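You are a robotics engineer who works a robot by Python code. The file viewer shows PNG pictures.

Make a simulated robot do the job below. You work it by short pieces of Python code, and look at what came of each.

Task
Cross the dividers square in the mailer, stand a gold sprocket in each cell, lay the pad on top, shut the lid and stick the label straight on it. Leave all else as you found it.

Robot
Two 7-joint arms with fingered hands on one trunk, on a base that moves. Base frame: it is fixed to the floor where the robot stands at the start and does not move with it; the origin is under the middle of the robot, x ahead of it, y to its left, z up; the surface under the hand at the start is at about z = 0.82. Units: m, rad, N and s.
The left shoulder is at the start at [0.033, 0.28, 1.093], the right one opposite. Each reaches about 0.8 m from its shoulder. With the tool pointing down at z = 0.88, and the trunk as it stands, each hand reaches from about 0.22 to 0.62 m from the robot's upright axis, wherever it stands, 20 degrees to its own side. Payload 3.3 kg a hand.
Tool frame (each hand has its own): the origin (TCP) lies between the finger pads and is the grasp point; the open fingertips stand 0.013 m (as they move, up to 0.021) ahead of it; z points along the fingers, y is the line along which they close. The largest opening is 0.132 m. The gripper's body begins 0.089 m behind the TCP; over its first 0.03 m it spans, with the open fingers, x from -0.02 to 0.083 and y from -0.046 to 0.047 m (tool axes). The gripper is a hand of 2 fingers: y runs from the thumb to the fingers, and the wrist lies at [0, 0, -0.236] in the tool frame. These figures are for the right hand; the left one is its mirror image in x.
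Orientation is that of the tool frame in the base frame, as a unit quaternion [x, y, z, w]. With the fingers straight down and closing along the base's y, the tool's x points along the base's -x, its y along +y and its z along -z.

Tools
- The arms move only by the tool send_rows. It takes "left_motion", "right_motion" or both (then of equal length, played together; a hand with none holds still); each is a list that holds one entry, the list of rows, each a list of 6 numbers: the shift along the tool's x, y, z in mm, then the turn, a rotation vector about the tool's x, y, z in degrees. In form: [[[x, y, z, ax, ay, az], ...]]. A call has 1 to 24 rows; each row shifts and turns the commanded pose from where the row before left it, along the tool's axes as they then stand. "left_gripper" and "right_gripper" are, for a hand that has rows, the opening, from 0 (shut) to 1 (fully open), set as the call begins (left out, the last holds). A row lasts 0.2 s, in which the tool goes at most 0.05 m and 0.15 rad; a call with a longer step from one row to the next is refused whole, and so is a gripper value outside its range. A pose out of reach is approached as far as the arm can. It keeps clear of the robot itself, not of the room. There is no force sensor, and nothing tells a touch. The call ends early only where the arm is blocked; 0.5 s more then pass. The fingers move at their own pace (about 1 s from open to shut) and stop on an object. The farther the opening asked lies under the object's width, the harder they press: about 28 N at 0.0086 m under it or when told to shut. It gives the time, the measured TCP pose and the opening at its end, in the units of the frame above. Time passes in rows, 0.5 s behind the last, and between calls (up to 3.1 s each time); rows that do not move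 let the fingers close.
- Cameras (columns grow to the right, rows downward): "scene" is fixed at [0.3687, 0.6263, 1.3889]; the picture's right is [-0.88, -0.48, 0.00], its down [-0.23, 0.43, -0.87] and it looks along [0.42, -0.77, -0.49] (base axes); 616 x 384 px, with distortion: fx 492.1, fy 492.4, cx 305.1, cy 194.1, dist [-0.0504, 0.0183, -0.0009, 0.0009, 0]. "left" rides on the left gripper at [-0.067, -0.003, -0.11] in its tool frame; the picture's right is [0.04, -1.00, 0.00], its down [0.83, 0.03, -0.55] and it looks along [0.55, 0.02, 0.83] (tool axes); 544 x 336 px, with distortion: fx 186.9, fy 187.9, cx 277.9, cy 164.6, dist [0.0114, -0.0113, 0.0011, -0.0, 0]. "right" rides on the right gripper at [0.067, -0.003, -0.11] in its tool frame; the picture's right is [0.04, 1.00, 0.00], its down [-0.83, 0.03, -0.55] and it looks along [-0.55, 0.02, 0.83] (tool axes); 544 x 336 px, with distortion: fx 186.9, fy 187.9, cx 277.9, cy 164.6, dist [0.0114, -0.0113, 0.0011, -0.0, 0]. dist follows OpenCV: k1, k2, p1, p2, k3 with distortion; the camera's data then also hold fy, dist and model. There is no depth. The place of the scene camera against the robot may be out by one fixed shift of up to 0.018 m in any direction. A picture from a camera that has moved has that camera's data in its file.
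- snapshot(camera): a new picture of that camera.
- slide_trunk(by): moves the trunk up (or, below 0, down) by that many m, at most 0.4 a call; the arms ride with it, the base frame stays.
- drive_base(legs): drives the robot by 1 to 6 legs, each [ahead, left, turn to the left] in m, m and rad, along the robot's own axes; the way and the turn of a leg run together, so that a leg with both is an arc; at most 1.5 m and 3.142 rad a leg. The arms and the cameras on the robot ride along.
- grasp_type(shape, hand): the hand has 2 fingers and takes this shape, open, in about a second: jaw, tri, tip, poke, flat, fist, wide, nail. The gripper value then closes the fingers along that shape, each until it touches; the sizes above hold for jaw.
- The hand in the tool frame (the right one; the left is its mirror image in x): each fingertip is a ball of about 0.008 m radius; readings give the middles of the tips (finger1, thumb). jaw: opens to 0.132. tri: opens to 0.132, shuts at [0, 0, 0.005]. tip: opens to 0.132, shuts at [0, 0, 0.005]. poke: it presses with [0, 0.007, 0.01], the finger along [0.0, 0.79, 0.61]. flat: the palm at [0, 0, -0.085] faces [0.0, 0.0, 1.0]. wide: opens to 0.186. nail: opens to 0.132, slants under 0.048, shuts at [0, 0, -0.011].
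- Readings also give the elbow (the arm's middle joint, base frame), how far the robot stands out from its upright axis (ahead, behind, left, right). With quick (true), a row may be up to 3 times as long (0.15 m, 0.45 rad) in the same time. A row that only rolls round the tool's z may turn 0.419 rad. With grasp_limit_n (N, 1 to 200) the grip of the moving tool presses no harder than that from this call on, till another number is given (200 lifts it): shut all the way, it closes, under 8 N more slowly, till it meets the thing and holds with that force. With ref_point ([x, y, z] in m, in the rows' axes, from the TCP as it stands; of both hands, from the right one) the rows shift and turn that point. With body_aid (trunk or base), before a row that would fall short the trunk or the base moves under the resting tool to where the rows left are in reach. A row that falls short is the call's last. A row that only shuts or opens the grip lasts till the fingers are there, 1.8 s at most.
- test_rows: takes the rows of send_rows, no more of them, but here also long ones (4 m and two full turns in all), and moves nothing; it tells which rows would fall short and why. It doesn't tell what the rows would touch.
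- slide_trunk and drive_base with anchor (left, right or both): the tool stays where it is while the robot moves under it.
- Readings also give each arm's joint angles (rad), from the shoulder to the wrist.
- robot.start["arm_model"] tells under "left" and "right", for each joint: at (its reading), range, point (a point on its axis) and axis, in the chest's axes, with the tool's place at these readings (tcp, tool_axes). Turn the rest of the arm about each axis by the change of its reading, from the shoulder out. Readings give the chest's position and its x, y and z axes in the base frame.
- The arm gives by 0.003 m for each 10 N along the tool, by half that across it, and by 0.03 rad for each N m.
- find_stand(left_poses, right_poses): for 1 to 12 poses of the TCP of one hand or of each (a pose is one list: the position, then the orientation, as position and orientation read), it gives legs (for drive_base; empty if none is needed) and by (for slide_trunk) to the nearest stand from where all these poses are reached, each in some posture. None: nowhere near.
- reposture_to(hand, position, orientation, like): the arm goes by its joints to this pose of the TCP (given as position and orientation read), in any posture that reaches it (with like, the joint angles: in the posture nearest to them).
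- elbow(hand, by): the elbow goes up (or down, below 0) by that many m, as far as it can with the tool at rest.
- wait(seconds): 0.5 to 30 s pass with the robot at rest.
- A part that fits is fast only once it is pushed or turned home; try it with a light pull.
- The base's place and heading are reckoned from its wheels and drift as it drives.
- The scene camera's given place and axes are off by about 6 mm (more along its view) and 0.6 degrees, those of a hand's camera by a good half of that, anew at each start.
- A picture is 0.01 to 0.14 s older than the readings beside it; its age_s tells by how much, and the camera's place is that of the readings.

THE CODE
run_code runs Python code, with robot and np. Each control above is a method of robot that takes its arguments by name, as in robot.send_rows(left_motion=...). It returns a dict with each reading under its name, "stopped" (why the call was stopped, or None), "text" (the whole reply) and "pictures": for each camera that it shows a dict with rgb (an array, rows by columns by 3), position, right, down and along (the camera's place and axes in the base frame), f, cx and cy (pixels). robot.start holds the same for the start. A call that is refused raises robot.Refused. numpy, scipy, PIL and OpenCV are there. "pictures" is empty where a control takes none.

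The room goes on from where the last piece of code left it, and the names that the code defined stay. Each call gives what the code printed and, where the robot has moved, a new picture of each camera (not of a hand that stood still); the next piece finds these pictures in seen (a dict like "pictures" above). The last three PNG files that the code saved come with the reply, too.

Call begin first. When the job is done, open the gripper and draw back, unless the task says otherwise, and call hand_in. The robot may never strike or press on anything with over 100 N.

Request:
begin()

```text
The code runs in /workdir/runs/start0.
time_s: 0.0
left_position: [0.364, 0.1877, 1.0312]
left_orientation: [0.0, 1.0, 0.0, 0.0]
left_opening: 0.1322
left_shape: jaw
left_fingertips: [[-0.0003, 0.0745, 0.0044], [-0.0002, -0.0748, 0.0046]]
left_joint angles: [2.538, 0.325, -1.923, 1.698, -1.461, 0.833, -1.876]
left_elbow: [0.2195, 0.3446, 1.3076]
right_position: [0.3741, -0.165, 1.0025]
right_orientation: [0.0, 1.0, -0.001, -0.001]
right_opening: 0.1319
right_shape: jaw
right_fingertips: [[0.0006, 0.0744, 0.0047], [0.0001, -0.0735, 0.005]]
right_joint angles: [2.423, 0.29, -1.854, 1.686, -1.461, 0.737, 1.328]
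right_elbow: [0.2409, -0.3362, 1.2872]
trunk travel left (down, up): [-0.375, 0.386]
robot x, y, heading: [0.0024, -0.0003, -0.0]
stands out: [0.456, 0.28, 0.413, 0.4]
chest position: [0.0173, 0.0001, 1.0929]
chest axes: [[0.9977, 0.0, -0.0672], [0.0, 1.0, -0.0001], [0.0672, 0.0001, 0.9977]]
at 0 s; pictures: scene, right, left
```

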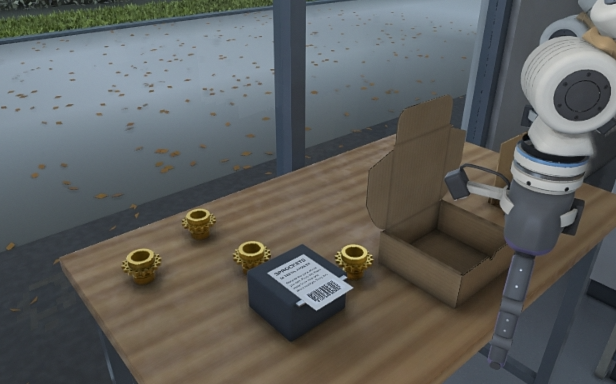

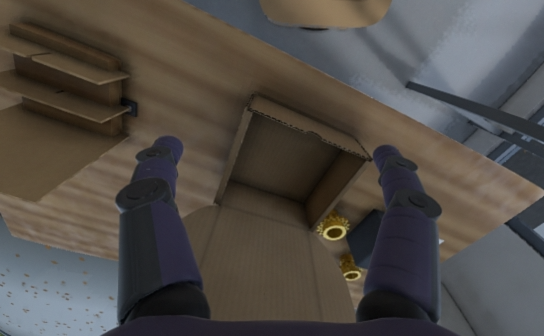

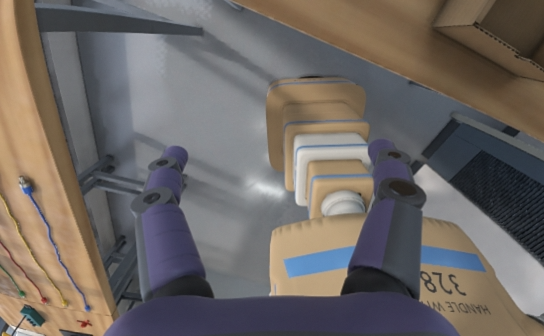

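```python
import cv2, json
from PIL import Image
from scipy.spatial.transform import Rotation as Rot
S=robot.start
print(S.keys())
for k,v in S['pictures'].items():
    print(k,{a:(b if a!='rgb' else b.shape) for a,b in v.items()})
print(json.dumps(S['arm_model'],default=lambda o:np.asarray(o).tolist()))
def up(img,name,s=3,box=None):
    a=img
    if box: a=a[box[1]:box[3],box[0]:box[2]]
    a=cv2.resize(a,None,fx=s,fy=s,interpolation=cv2.INTER_CUBIC)
    Image.fromarray(a).save(name)
up(S['pictures']['scene']['rgb'],'a.png',3)
up(S['pictures']['right']['rgb'],'b.png',3)
up(S['pictures']['left']['rgb'],'c.png',2)
```

```text
dict_keys(['stopped', 'text', 'time_s', 'left_position', 'left_orientation', 'left_opening', 'left_shape', 'left_fingertips', 'left_joint angles', 'left_elbow', 'right_position', 'right_orientation', 'right_opening', 'right_shape', 'right_fingertips', 'right_joint angles', 'right_elbow', 'trunk travel left (down, up)', 'robot x, y, heading', 'stands out', 'chest position', 'chest axes', 'pictures', 'arm_model'])
scene {'position': array([0.3687, 0.6263, 1.3889]), 'right': array([-0.8788, -0.4771,  0.    ]), 'down': array([-0.232 ,  0.4273, -0.8738]), 'along': array([ 0.4169, -0.7679, -0.4863]), 'f': 492.1, 'cx': 305.1, 'cy': 194.1, 'fy': 492.4, 'dist': array([-0.0504,  0.0183, -0.0009,  0.0009,  0.    ]), 'model': 'radial', 'age_s': 0.107, 'rgb': (384, 616, 3)}
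right {'position': array([ 0.3063, -0.1677,  1.1122]), 'right': array([-0.0393,  0.9993, -0.0019]), 'down': array([0.833 , 0.0338, 0.5522]), 'along': array([ 0.5519,  0.0201, -0.8337]), 'f': 186.9, 'cx': 277.9, 'cy': 164.6, 'fy': 187.9, 'dist': array([ 0.0114, -0.0113,  0.0011, -0.    ,  0.    ]), 'model': 'radial', 'age_s': 0.116, 'rgb': (336, 544, 3)}
left {'position': array([0.432 , 0.184 , 1.1391]), 'right': array([-0.0411, -0.9992, -0.0014]), 'down': array([-0.8317,  0.0334,  0.5541]), 'along': array([-0.5536,  0.024 , -0.8324]), 'f': 186.9, 'cx': 277.9, 'cy': 164.6, 'fy': 187.9, 'dist': array([ 0.0114, -0.0113,  0.0011, -0.    ,  0.    ]), 'model': 'radial', 'age_s': 0.116, 'rgb': (336, 544, 3)}
{"left": {"at": [2.53736, 0.32463, -1.92265, 1.69838, -1.46084, 0.83182, -1.8771], "range": [[-1.15192, 2.96706], [-0.40143, 2.56563], [-2.56563, 2.56563], [0.03491, 2.51327], [-1.46608, 1.46608], [-2.00713, 2.00713], [-3.00197, 3.00197]], "point": [[0.0158, 0.2141, 0.0008], [0.0158, 0.2801, 0.0008], [0.0626, 0.308, 0.0691], [0.1846, 0.3478, 0.23], [0.2769, 0.1708, 0.2427], [0.3299, 0.1866, 0.1986], [0.3338, 0.1866, 0.1438]], "axis": [[0.0, -1.0, -0.0001], [-0.8251, 0.0, 0.565], [-0.5355, -0.319, -0.782], [0.7124, 0.3266, -0.6211], [-0.5889, -0.2032, -0.7823], [-0.3012, 0.9533, -0.0208], [-0.0698, -0.0002, 0.9976]], "slides": [false, false, false, false, false, false, false], "tcp": [0.3464, 0.1867, -0.0371], "tool_axes": [[-0.9976, -0.0005, -0.0698], [-0.0005, 1.0, 0.0002], [0.0698, 0.0002, -0.9976]]}, "right": {"at": [2.42182, 0.28955, -1.85424, 1.68616, -1.46067, 0.7374, 1.32802], "range": [[-1.15192, 2.96706], [-0.40143, 2.56563], [-2.56563, 2.56563], [0.03491, 2.51327], [-1.46608, 1.46608], [-2.00713, 2.00713], [-3.00197, 3.00197]], "point": [[0.0158, -0.2142, 0.0007],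 [0.0158, -0.2803, 0.0007], [0.0708, -0.3053, 0.0639], [0.2101, -0.3374, 0.2119], [0.2916, -0.1549, 0.2204], [0.3413, -0.1664, 0.1714], [0.3452, -0.1665, 0.1165]], "axis": [[0.0, -1.0, -0.0001], [0.7545, 0.0001, -0.6564], [0.629, -0.2855, 0.723], [-0.6719, 0.268, 0.6904], [0.6699, -0.1777, 0.7209], [0.2402, 0.9706, 0.0161], [0.0697, -0.0007, -0.9976]], "slides": [false, false, false, false, false, false, false], "tcp": [0.3578, -0.1666, -0.0644], "tool_axes": [[-0.9976, 0.0003, -0.0697], [0.0004, 1.0, -0.0007], [0.0697, -0.0007, -0.9976]]}}
at 0 s; pictures: a.png, b.png, c.png
```

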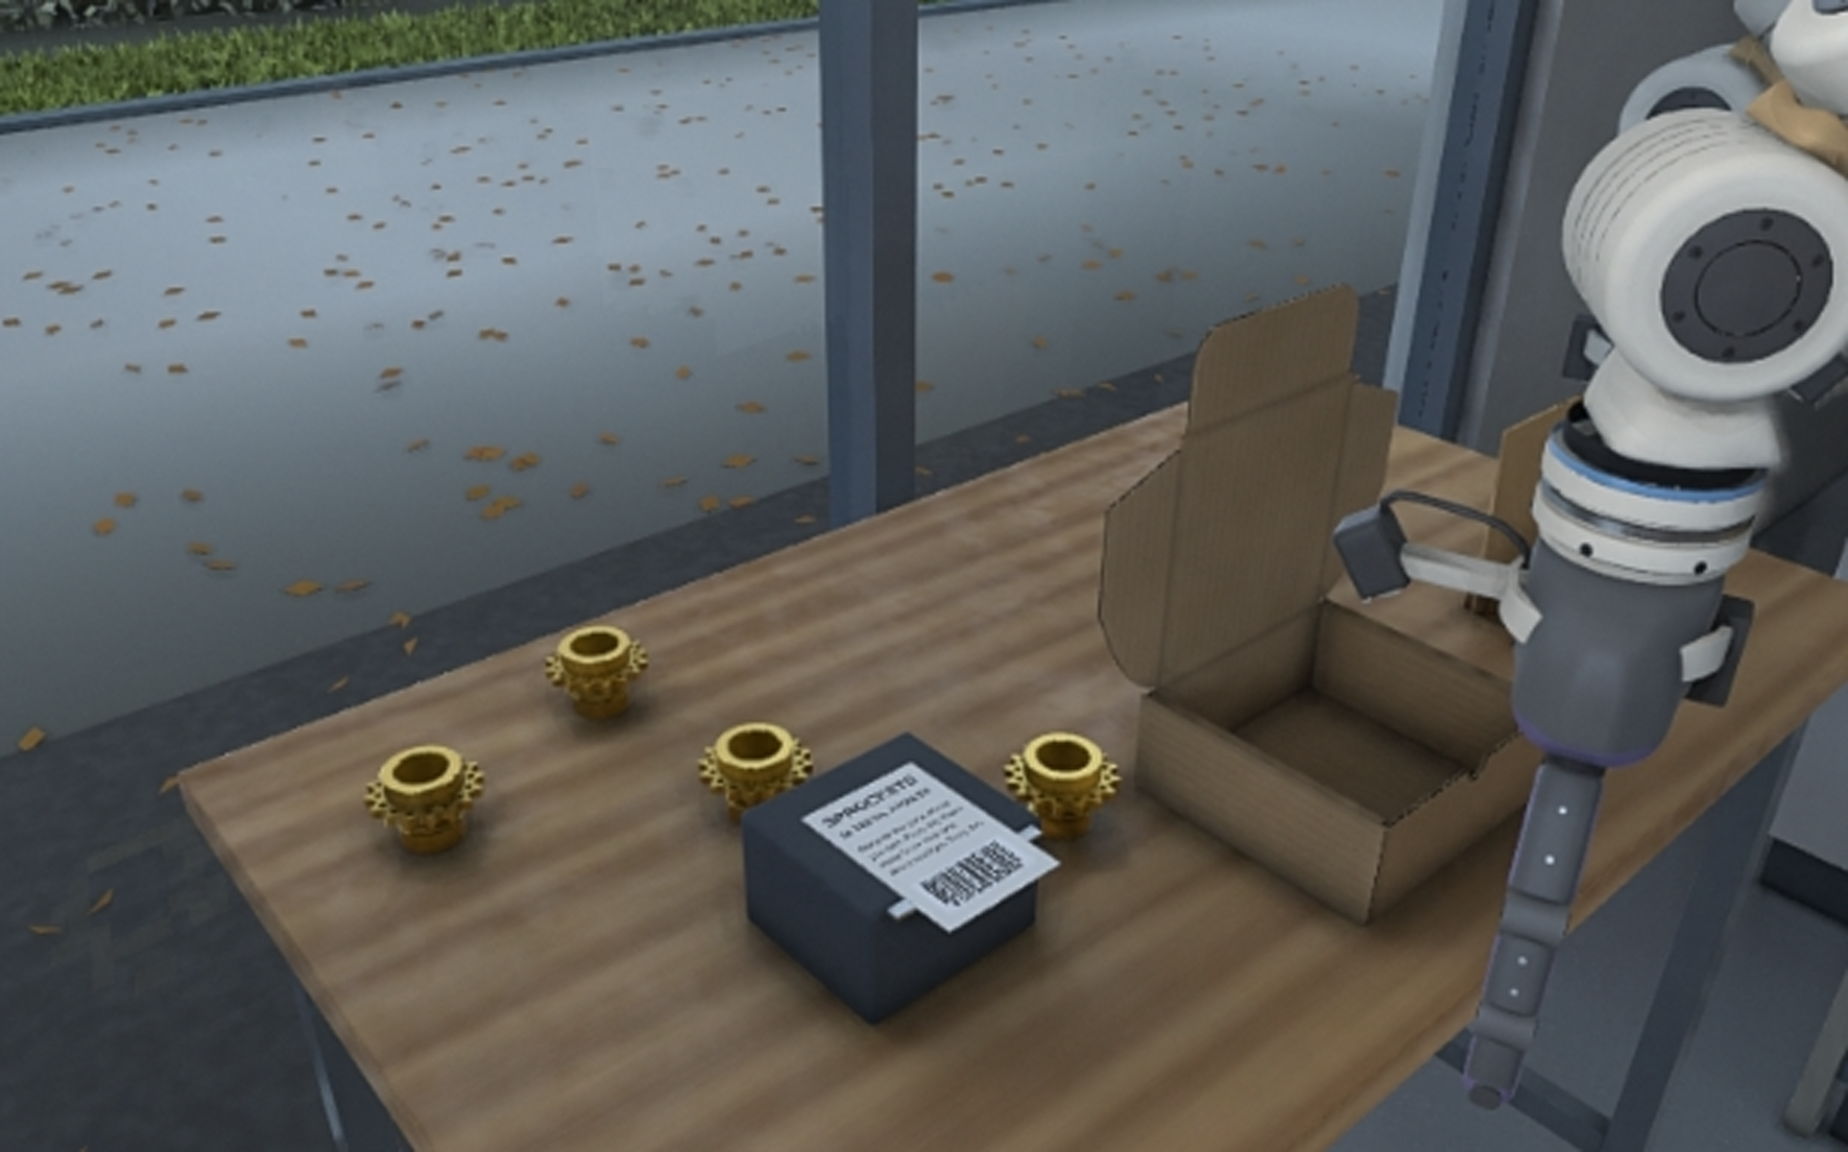

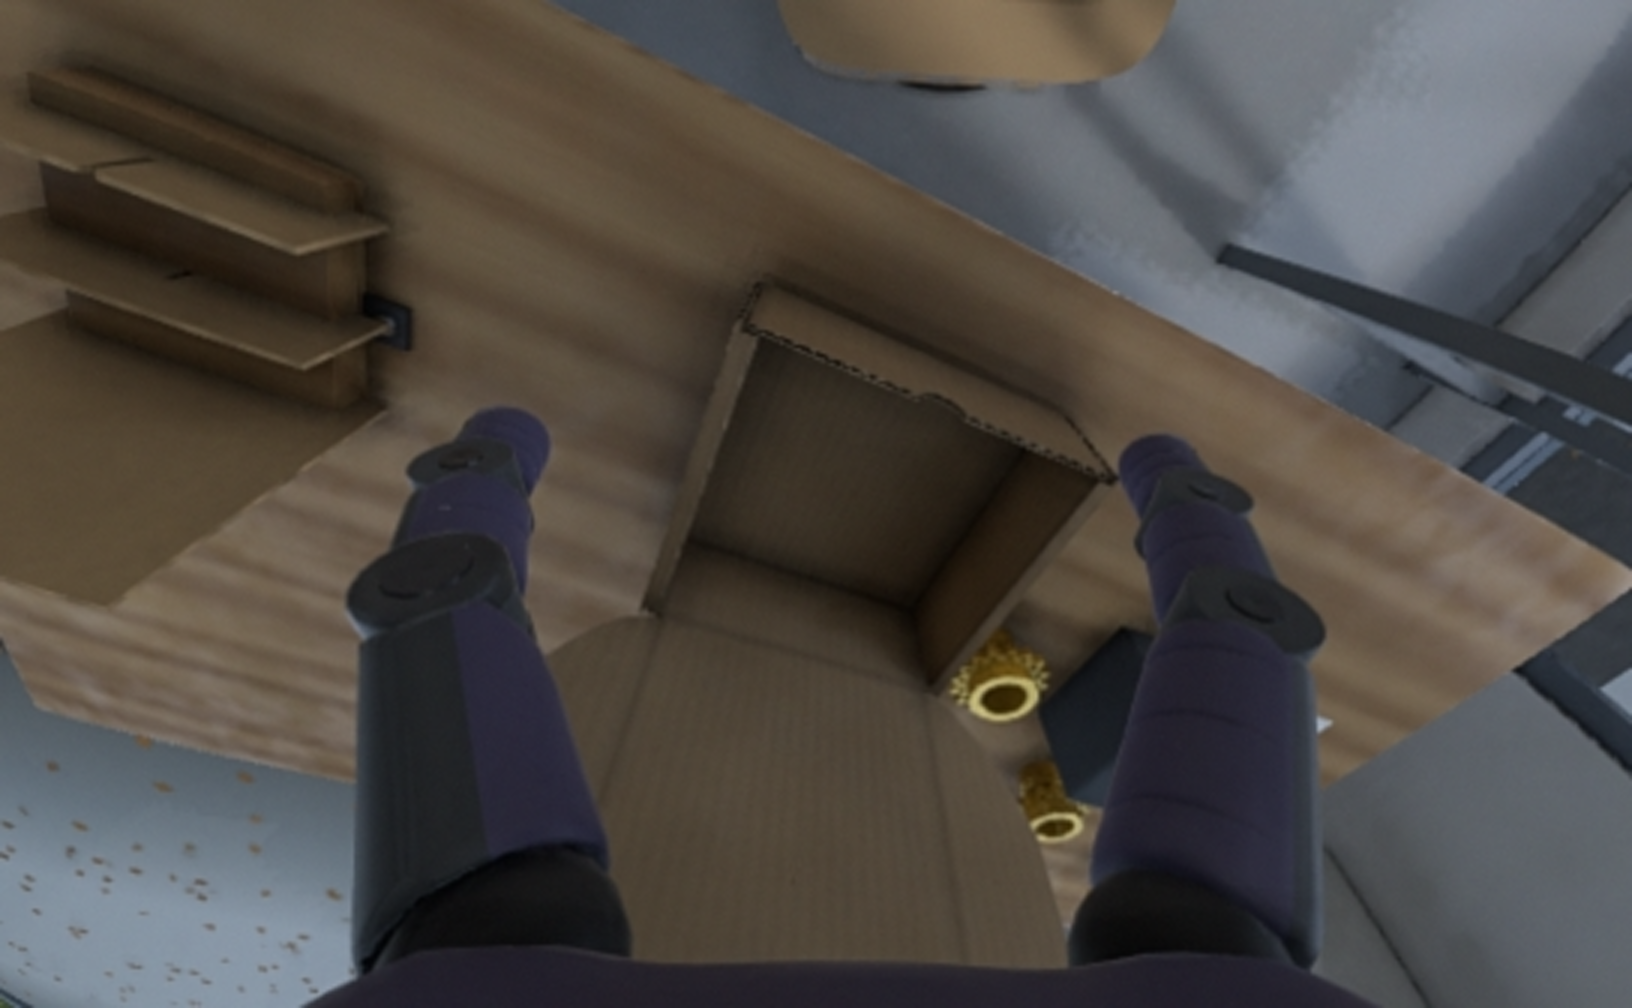

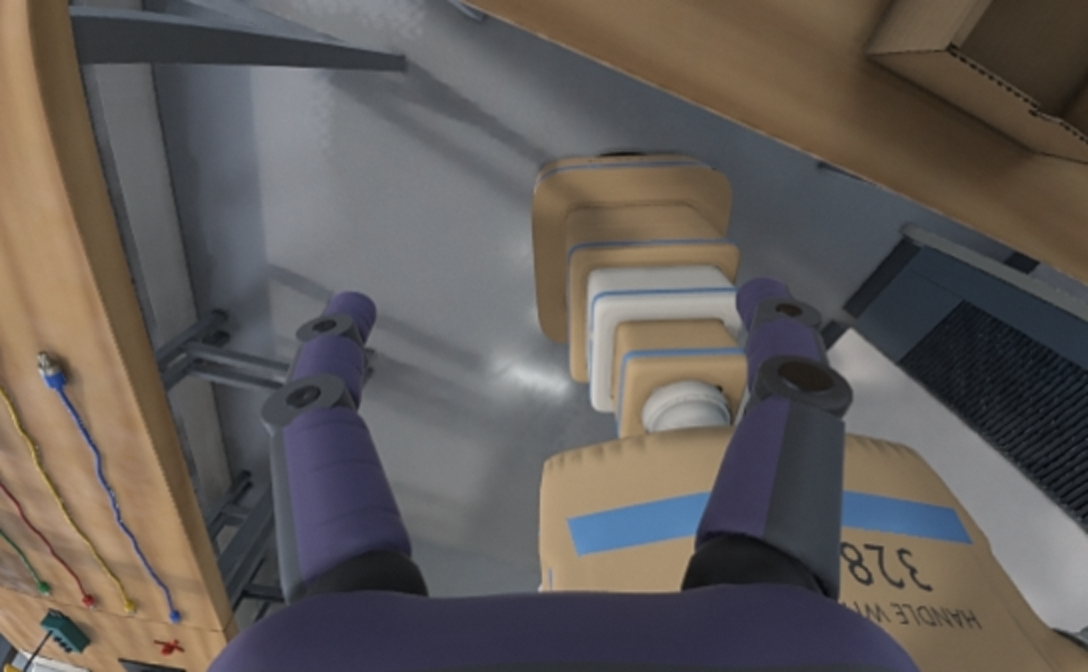

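```python
def K(c): return np.array([[c['f'],0,c['cx']],[0,c['fy'],c['cy']],[0,0,1.]])
def ray(c,u,v):
    p=cv2.undistortPoints(np.array([[[u,v]]],float),K(c),np.array(c['dist'],float))[0,0]
    d=p[0]*np.array(c['right'])+p[1]*np.array(c['down'])+np.array(c['along'])
    return np.array(c['position'],float),d/np.linalg.norm(d)
def onz(c,u,v,z):
    o,d=ray(c,u,v); return o+d*(z-o[2])/d[2]
def proj(c,P):
    P=np.atleast_2d(np.array(P,float))-np.array(c['position'])
    Q=np.stack([P@np.array(c['right']),P@np.array(c['down']),P@np.array(c['along'])],1)
    return cv2.projectPoints(Q,np.zeros(3),np.zeros(3),K(c),np.array(c['dist'],float))[0][:,0]
def tri(*obs):
    A=np.zeros((3,3));b=np.zeros(3);R=[]
    for c,u,v in obs:
        o,d=ray(c,u,v);M=np.eye(3)-np.outer(d,d);A+=M;b+=M@o;R.append((o,M))
    p=np.linalg.solve(A,b)
    return p,[round(float(np.linalg.norm(M@(p-o))),4) for o,M in R]
np.set_printoptions(precision=4,suppress=True,linewidth=160)
sc=S['pictures']['scene'];rc=S['pictures']['right'];lc=S['pictures']['left']
def U(u,v,s=3): return ((u+.5)/s-.5,(v+.5)/s-.5)
print('box front-left top',tri((sc,*U(1388,823)),(rc,*U(1115,480))))
print('box front-left bot',tri((sc,*U(1367,921)),(rc,*U(1070,410))))
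print('box back-left top',tri((sc,*U(1143,695)),(rc,*U(940,695))))
print('box back-right top',tri((sc,*U(1325,597)),(rc,*U(655,612))))
print('sprocket',tri((sc,*U(1062,755)),(rc,*U(1003,697))))
print('sprocket',tri((sc,*U(757,745)),(rc,*U(1055,825))))
for n,p in dict(tl=(180,778),e1=(1185,405),e2=(1320,1150),e3=(1847,680),e4=(410,1150),e5=(1847,580)).items(): print(n,onz(sc,*U(*p),0.82))
for n,p in dict(e1=(550,0),e2=(1630,575),r1=(365,195),r2=(365,400),r3=(30,100),boxfr=(765,283)).items(): print(n,onz(rc,*U(*p),0.82))
for n,p in dict(s1=(423,768),s2=(597,645),s3=(757,745),s4=(1062,755)).items(): print(n,onz(sc,*U(*p),0.87))
```

```text
box front-left top (array([ 0.4403, -0.0363,  0.897 ]), [0.0042, 0.0042])
box front-left bot (array([ 0.439 , -0.0342,  0.8296]), [0.0059, 0.0059])
box back-left top (array([ 0.6011, -0.0928,  0.8935]), [0.0046, 0.0046])
box back-right top (array([ 0.5345, -0.2585,  0.8963]), [0.0049, 0.0049])
sprocket (array([ 0.6308, -0.0419,  0.8712]), [0.0047, 0.0047])
sprocket (array([0.796 , 0.0364, 0.8713]), [0.0044, 0.0044])
tl [1.1518 0.1837 0.82  ]
e1 [ 0.7942 -0.7285  0.82  ]
e2 [0.4267 0.1204 0.82  ]
e3 [ 0.1998 -0.4649  0.82  ]
e4 [0.8041 0.3264 0.82  ]
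e5 [ 0.1978 -0.6348  0.82  ]
e1 [ 0.2704 -0.2825  0.82  ]
e2 [0.5434 0.4044 0.82  ]
r1 [ 0.3427 -0.3845  0.82  ]
r2 [ 0.4466 -0.427   0.82  ]
r3 [ 0.3029 -0.5284  0.82  ]
boxfr [ 0.3748 -0.2005  0.82  ]
s1 [0.9633 0.1448 0.87  ]
s2 [ 0.9619 -0.0152  0.87  ]
s3 [0.8023 0.0295 0.87  ]
s4 [ 0.6362 -0.0491  0.87  ]
at 0 s; pictures: none, as the robot has not moved
```

```python
import pickle,time
ST={'R':S}
PIC={}
def upd(r):
    ST['R']=r
    if r.get('stopped'): print('STOPPED:',r['stopped'])
    return r
def pose(h):
    r=ST['R']; return np.array(r[h+'_position'],float),Rot.from_quat(r[h+'_orientation'])
DOWN=Rot.from_quat([0,1,0,0])
def Rz(d): return Rot.from_euler('z',d,degrees=True)
def Ry(d): return Rot.from_euler('y',d,degrees=True)
def Rx(d): return Rot.from_euler('x',d,degrees=True)
def rel(a,b):
    return list(a[1].inv().apply(b[0]-a[0])*1000)+list(np.degrees((a[1].inv()*b[1]).as_rotvec()))
def interp(a,b,n):
    rv=(a[1].inv()*b[1]).as_rotvec()
    return [(a[0]+(b[0]-a[0])*(i/n),a[1]*Rot.from_rotvec(rv*i/n)) for i in range(1,n+1)]
def nsteps(a,b,step,ang):
    return max(1,int(np.ceil(np.linalg.norm(b[0]-a[0])/step-1e-9)),int(np.ceil((a[1].inv()*b[1]).magnitude()/ang-1e-9)))
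def rows_of(a,path):
    out=[]
    for b in path: out.append([float(x) for x in rel(a,b)]); a=b
    return out
def plan(h,wps,step=0.03,ang=0.12,a=None):
    a=a or pose(h); path=[]; c=a
    for w in wps:
        w=(np.array(w[0],float),w[1] if w[1] is not None else c[1])
        path+=interp(c,w,nsteps(c,w,step,ang)); c=w
    return a,path
def show(h=None):
    r=ST['R']
    for hh in ([h] if h else ['left','right']):
        p,q=pose(hh); m=q.as_matrix()
        print(hh,'p',p,'z',m[:,2].round(3),'y',m[:,1].round(3),'open',r[hh+'_opening'],'q',np.array(r[hh+'_joint angles']).round(2),'elb',np.array(r[hh+'_elbow']).round(2))
def send(h,rows,grip=None,**kw):
    for i in range(0,len(rows),24):
        a={h+'_motion':[rows[i:i+24]]}
        if grip is not None and i==0: a[h+'_gripper']=float(grip)
        r=upd(robot.send_rows(**a,**kw))
        if r.get('stopped'): break
    return r
def move(h,*wps,step=0.03,ang=0.12,grip=None,quiet=False,**kw):
    a,path=plan(h,wps,step,ang)
    r=send(h,rows_of(a,path),grip,**kw)
    p,q=pose(h)
    if not quiet: print(h,'err mm',((p-path[-1][0])*1000).round(1),'deg',round(np.degrees((q.inv()*path[-1][1]).magnitude()),2),'open',r[h+'_opening'],'t',r['time_s'])
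    return r
def test(h,*wps,step=0.05,ang=0.3):
    a,path=plan(h,wps,step,ang)
    if len(path)>24: a,path=plan(h,wps,1,1)
    r=robot.test_rows(**{h+'_motion':[rows_of(a,path)]}); print(r['text']); return r
def snap(cam,name=None):
    r=robot.snapshot(camera=cam); c=r['pictures'][cam]
    if name: PIC[name]=c
    return c
PIC['s0']=sc;PIC['r0']=rc;PIC['l0']=lc
TH=-21.7
r=test('right',([0.33,-0.25,1.12],Rz(TH)*DOWN),([0.28,-0.40,1.12],Rz(TH)*DOWN))
print(r.keys())
```

```text
right hand would fall short: row 5, 6, 7, 8 (row 5: joint 1, 5 at its end (1 is at the shoulder); short by 0.026 m and 0.0 rad; another posture of the arm reaches the last pose; with body_aid the robot looks for a place from which the rows are in reach)
right fingertips at the last pose, as now bent (base frame): [[0.306, -0.333, 1.116], [0.251, -0.471, 1.116]]
dict_keys(['stopped', 'text', 'right hand would fall short', 'right fingertips at the last pose, as now bent (base frame)', 'pictures'])
at 0 s; pictures: scene
```

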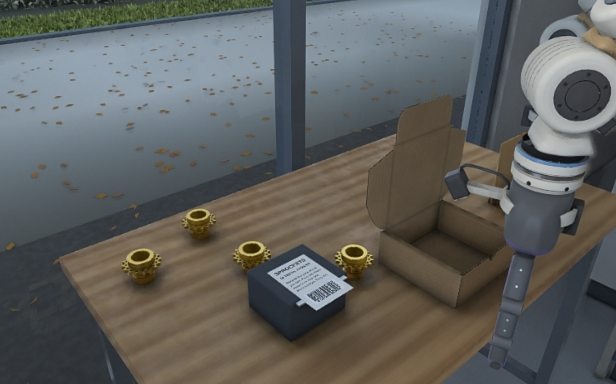

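```python
r=upd(robot.slide_trunk(by=0.2)); print(r['text'])
```

```text
time_s: 3.0
left_position: [0.3651, 0.1869, 1.2296]
left_orientation: [0.0, 1.0, 0.0, -0.001]
left_opening: 0.1322
left_shape: jaw
left_fingertips: [[-0.0003, 0.0745, 0.0044], [-0.0002, -0.0748, 0.0046]]
left_joint angles: [2.473, 0.297, -1.962, 1.637, -1.457, 0.836, -1.927]
left_elbow: [0.2094, 0.3408, 1.5113]
right_position: [0.3756, -0.1668, 1.202]
right_orientation: [0.0, 1.0, -0.002, -0.001]
right_opening: 0.1319
right_shape: jaw
right_fingertips: [[0.0006, 0.0744, 0.0047], [0.0001, -0.0735, 0.005]]
right_joint angles: [2.361, 0.264, -1.892, 1.625, -1.456, 0.744, 1.278]
right_elbow: [0.2341, -0.3334, 1.489]
trunk travel left (down, up): [-0.575, 0.186]
robot x, y, heading: [0.0024, -0.0003, -0.0]
stands out: [0.457, 0.28, 0.407, 0.395]
chest position: [0.0067, -0.0006, 1.2929]
chest axes: [[0.9999, 0.0, -0.0111], [0.0, 1.0, -0.0001], [0.0111, 0.0001, 0.9999]]
at 3 s; pictures: scene, right, left
```

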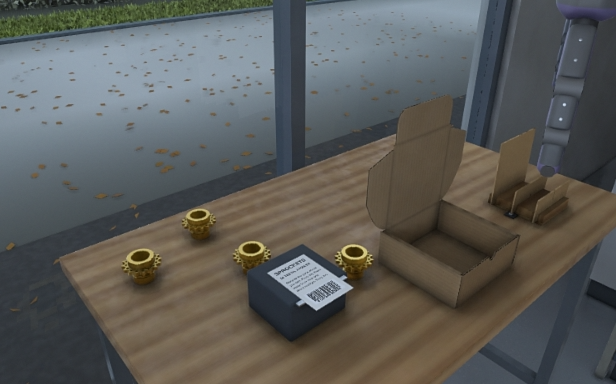

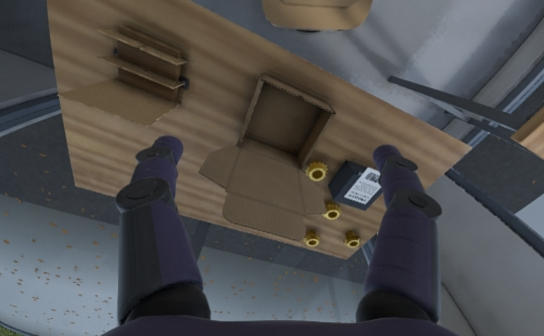

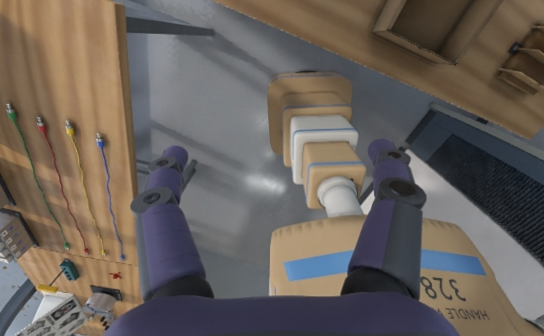

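```python
PIC['s1']=seen['scene'];PIC['r1']=seen['right'];PIC['l1']=seen['left']
up(seen['scene']['rgb'],'a.png',6,(350,80,600,320))
up(seen['right']['rgb'],'b.png',4,(40,0,400,270))
```

```text
at 3 s; pictures: a.png, b.png
```

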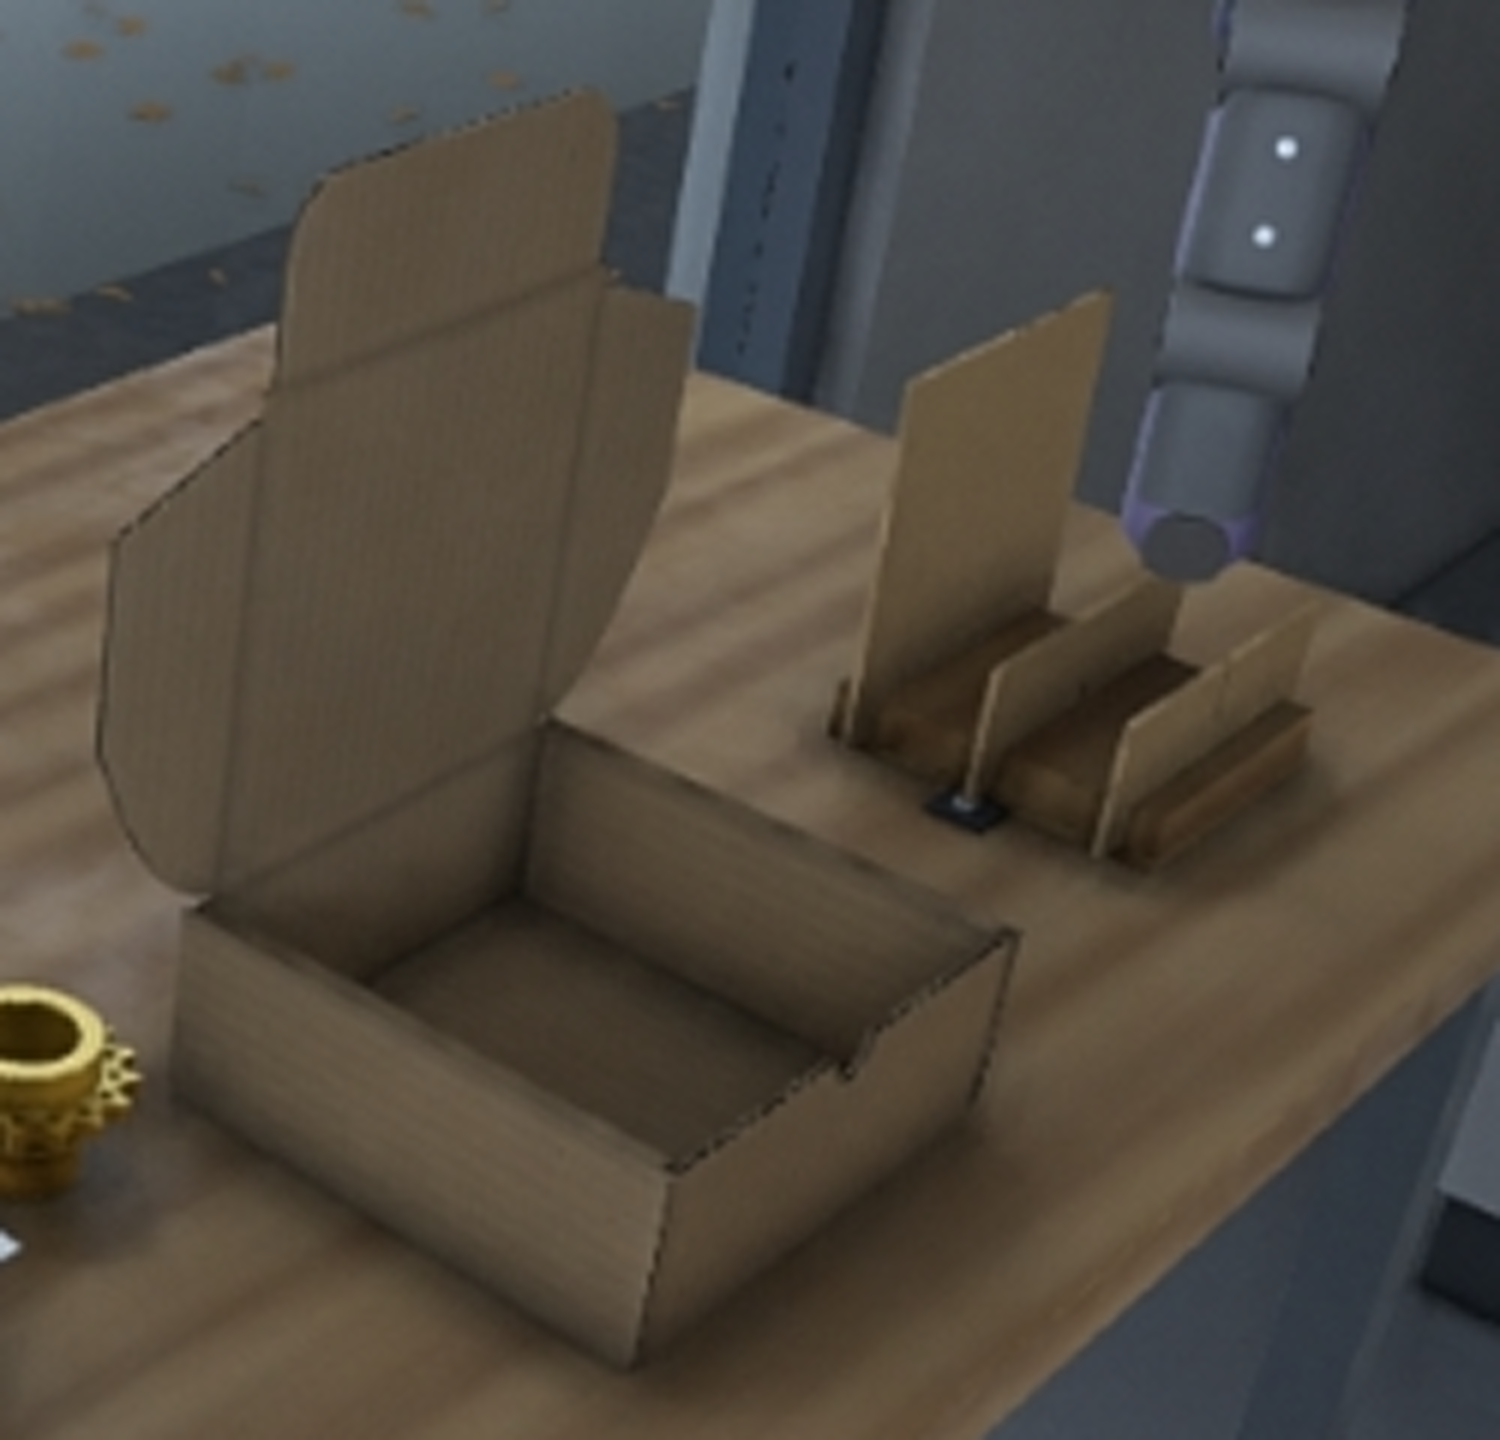

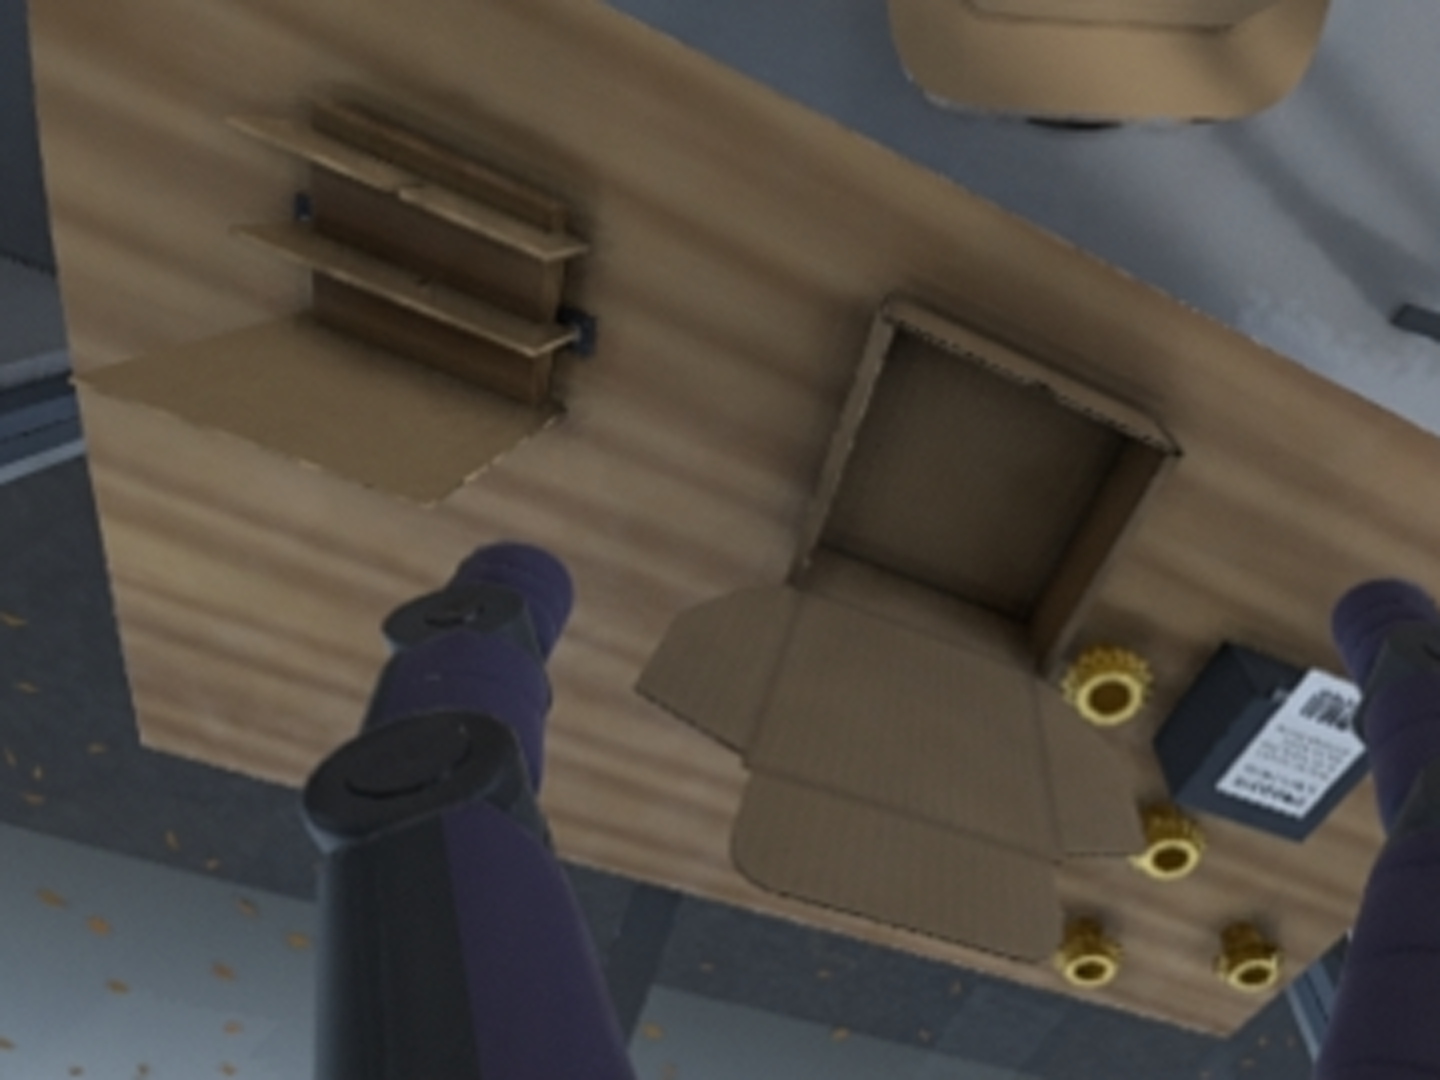

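```python
r=upd(robot.drive_base(legs=[[0,0,-0.379]])); print(r['text'])
```

```text
time_s: 4.7
left_position: [0.4085, 0.0378, 1.23]
left_orientation: [0.189, 0.982, -0.001, -0.001]
left_opening: 0.1322
left_shape: jaw
left_fingertips: [[-0.0003, 0.0745, 0.0044], [-0.0002, -0.0748, 0.0046]]
left_joint angles: [2.475, 0.297, -1.962, 1.635, -1.457, 0.836, -1.929]
left_elbow: [0.3215, 0.2388, 1.5079]
right_position: [0.2844, -0.2935, 1.2015]
right_orientation: [0.19, 0.982, -0.001, -0.001]
right_opening: 0.1319
right_shape: jaw
right_fingertips: [[0.0006, 0.0744, 0.0047], [0.0001, -0.0735, 0.005]]
right_joint angles: [2.361, 0.264, -1.892, 1.623, -1.456, 0.744, 1.278]
right_elbow: [0.093, -0.3925, 1.4891]
trunk travel left (down, up): [-0.574, 0.186]
robot x, y, heading: [-0.0004, -0.0013, -0.379]
stands out: [0.456, 0.296, 0.408, 0.394]
chest position: [0.0069, -0.0016, 1.2925]
chest axes: [[0.9277, -0.3732, -0.011], [0.3732, 0.9277, -0.0004], [0.0103, -0.0037, 0.9999]]
at 5 s; pictures: scene, right, left
```

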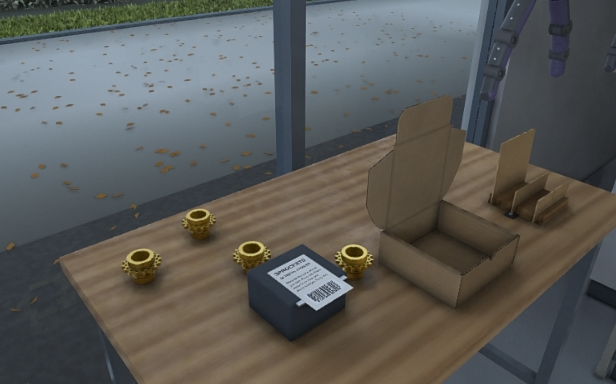

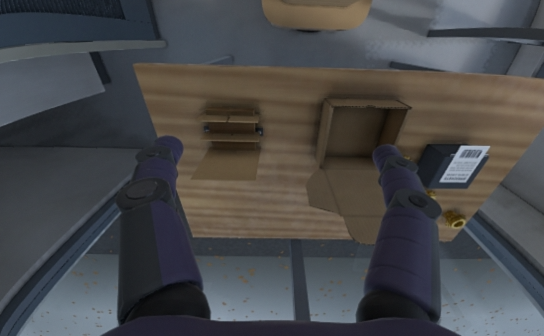

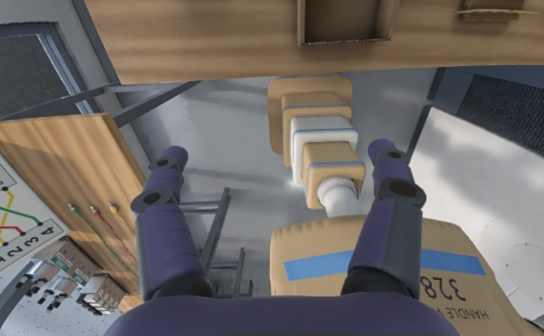

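```python
W=Rz(21.7)
def cvt(c):
    d=dict(c)
    for k in ('position','right','down','along'): d[k]=W.apply(np.array(c[k],float))
    d['T']=True
    return d
for k in list(PIC): PIC[k]=cvt(PIC[k])
def pose(h):
    r=ST['R']; return W.apply(np.array(r[h+'_position'],float)),W*Rot.from_quat(r[h+'_orientation'])
def snap(cam,name=None):
    r=robot.snapshot(camera=cam); c=cvt(r['pictures'][cam])
    if name: PIC[name]=c
    return c
def show(h=None):
    r=ST['R']
    for hh in ([h] if h else ['left','right']):
        p,q=pose(hh); m=q.as_matrix()
        print(hh,'p',p,'z',m[:,2].round(3),'y',m[:,1].round(3),'open',r[hh+'_opening'],'q',np.array(r[hh+'_joint angles']).round(2),'elb',W.apply(r[hh+'_elbow']).round(2))
    print(' chest',W.apply(r['chest position']),'base',r['robot x, y, heading'],'trunk',r['trunk travel left (down, up)'])
def tob(p,q): return list(map(float,W.inv().apply(np.array(p,float)))),list(map(float,(W.inv()*q).as_quat()))
def repost(h,p,q,like=None):
    a,b=tob(p,q); kw={} if like is None else {'like':[float(x) for x in like]}
    r=upd(robot.reposture_to(hand=h,position=a,orientation=b,**kw)); show(h); return r
PIC['s2']=cvt(seen['scene']);PIC['r2']=cvt(seen['right']);PIC['l2']=cvt(seen['left'])
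show()
test('right',([0.37,-0.30,1.05],DOWN),([0.39,-0.30,0.97],DOWN))
```

```text
left p [0.3656 0.1862 1.23  ] z [-0.002 -0.002 -1.   ] y [ 0.002  1.    -0.002] open 0.1322 q [ 2.48  0.3  -1.96  1.64 -1.46  0.84 -1.93] elb [0.21 0.34 1.51]
right p [ 0.3728 -0.1675  1.2015] z [-0.002 -0.002 -1.   ] y [ 0.004  1.    -0.002] open 0.1319 q [ 2.36  0.26 -1.89  1.62 -1.46  0.74  1.28] elb [ 0.23 -0.33  1.49]
 chest [0.007  0.0011 1.2925] base [-0.0004, -0.0013, -0.379] trunk [-0.574, 0.186]
every row is in reach
right fingertips at the last pose, as now bent (base frame): [[0.278, -0.354, 0.967], [0.223, -0.491, 0.967]]
at 5 s; pictures: scene
```

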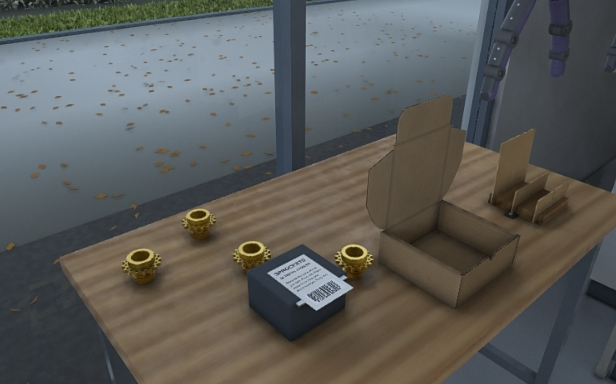

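```python
move('right',([0.39,-0.30,1.05],DOWN)); snap('right','r3')
move('right',([0.39,-0.30,0.90],DOWN)); snap('right','r4')
up(PIC['r3']['rgb'],'a.png',3);up(PIC['r4']['rgb'],'b.png',3); show()
```

```text
right err mm [0.4 0.3 0.4] deg 0.26 open 0.1319 t 7.0
right err mm [-1.5  1.9 -1.4] deg 0.42 open 0.1319 t 8.7
left p [0.3651 0.1854 1.2313] z [ 0.  0. -1.] y [-0.  1.  0.] open 0.1322 q [ 2.49  0.29 -1.97  1.62 -1.47  0.85 -1.94] elb [0.21 0.34 1.51]
right p [ 0.3885 -0.2981  0.8986] z [-0.001  0.006 -1.   ] y [-0.004  1.     0.006] open 0.1319 q [ 1.73  0.61 -2.2   1.71 -1.01  0.05  1.07] elb [ 0.27 -0.43  1.31]
 chest [ 0.0069 -0.0009  1.2865] base [-0.0003, -0.0012, -0.379] trunk [-0.574, 0.186]
at 9 s; pictures: scene, right, a.png, b.png
```

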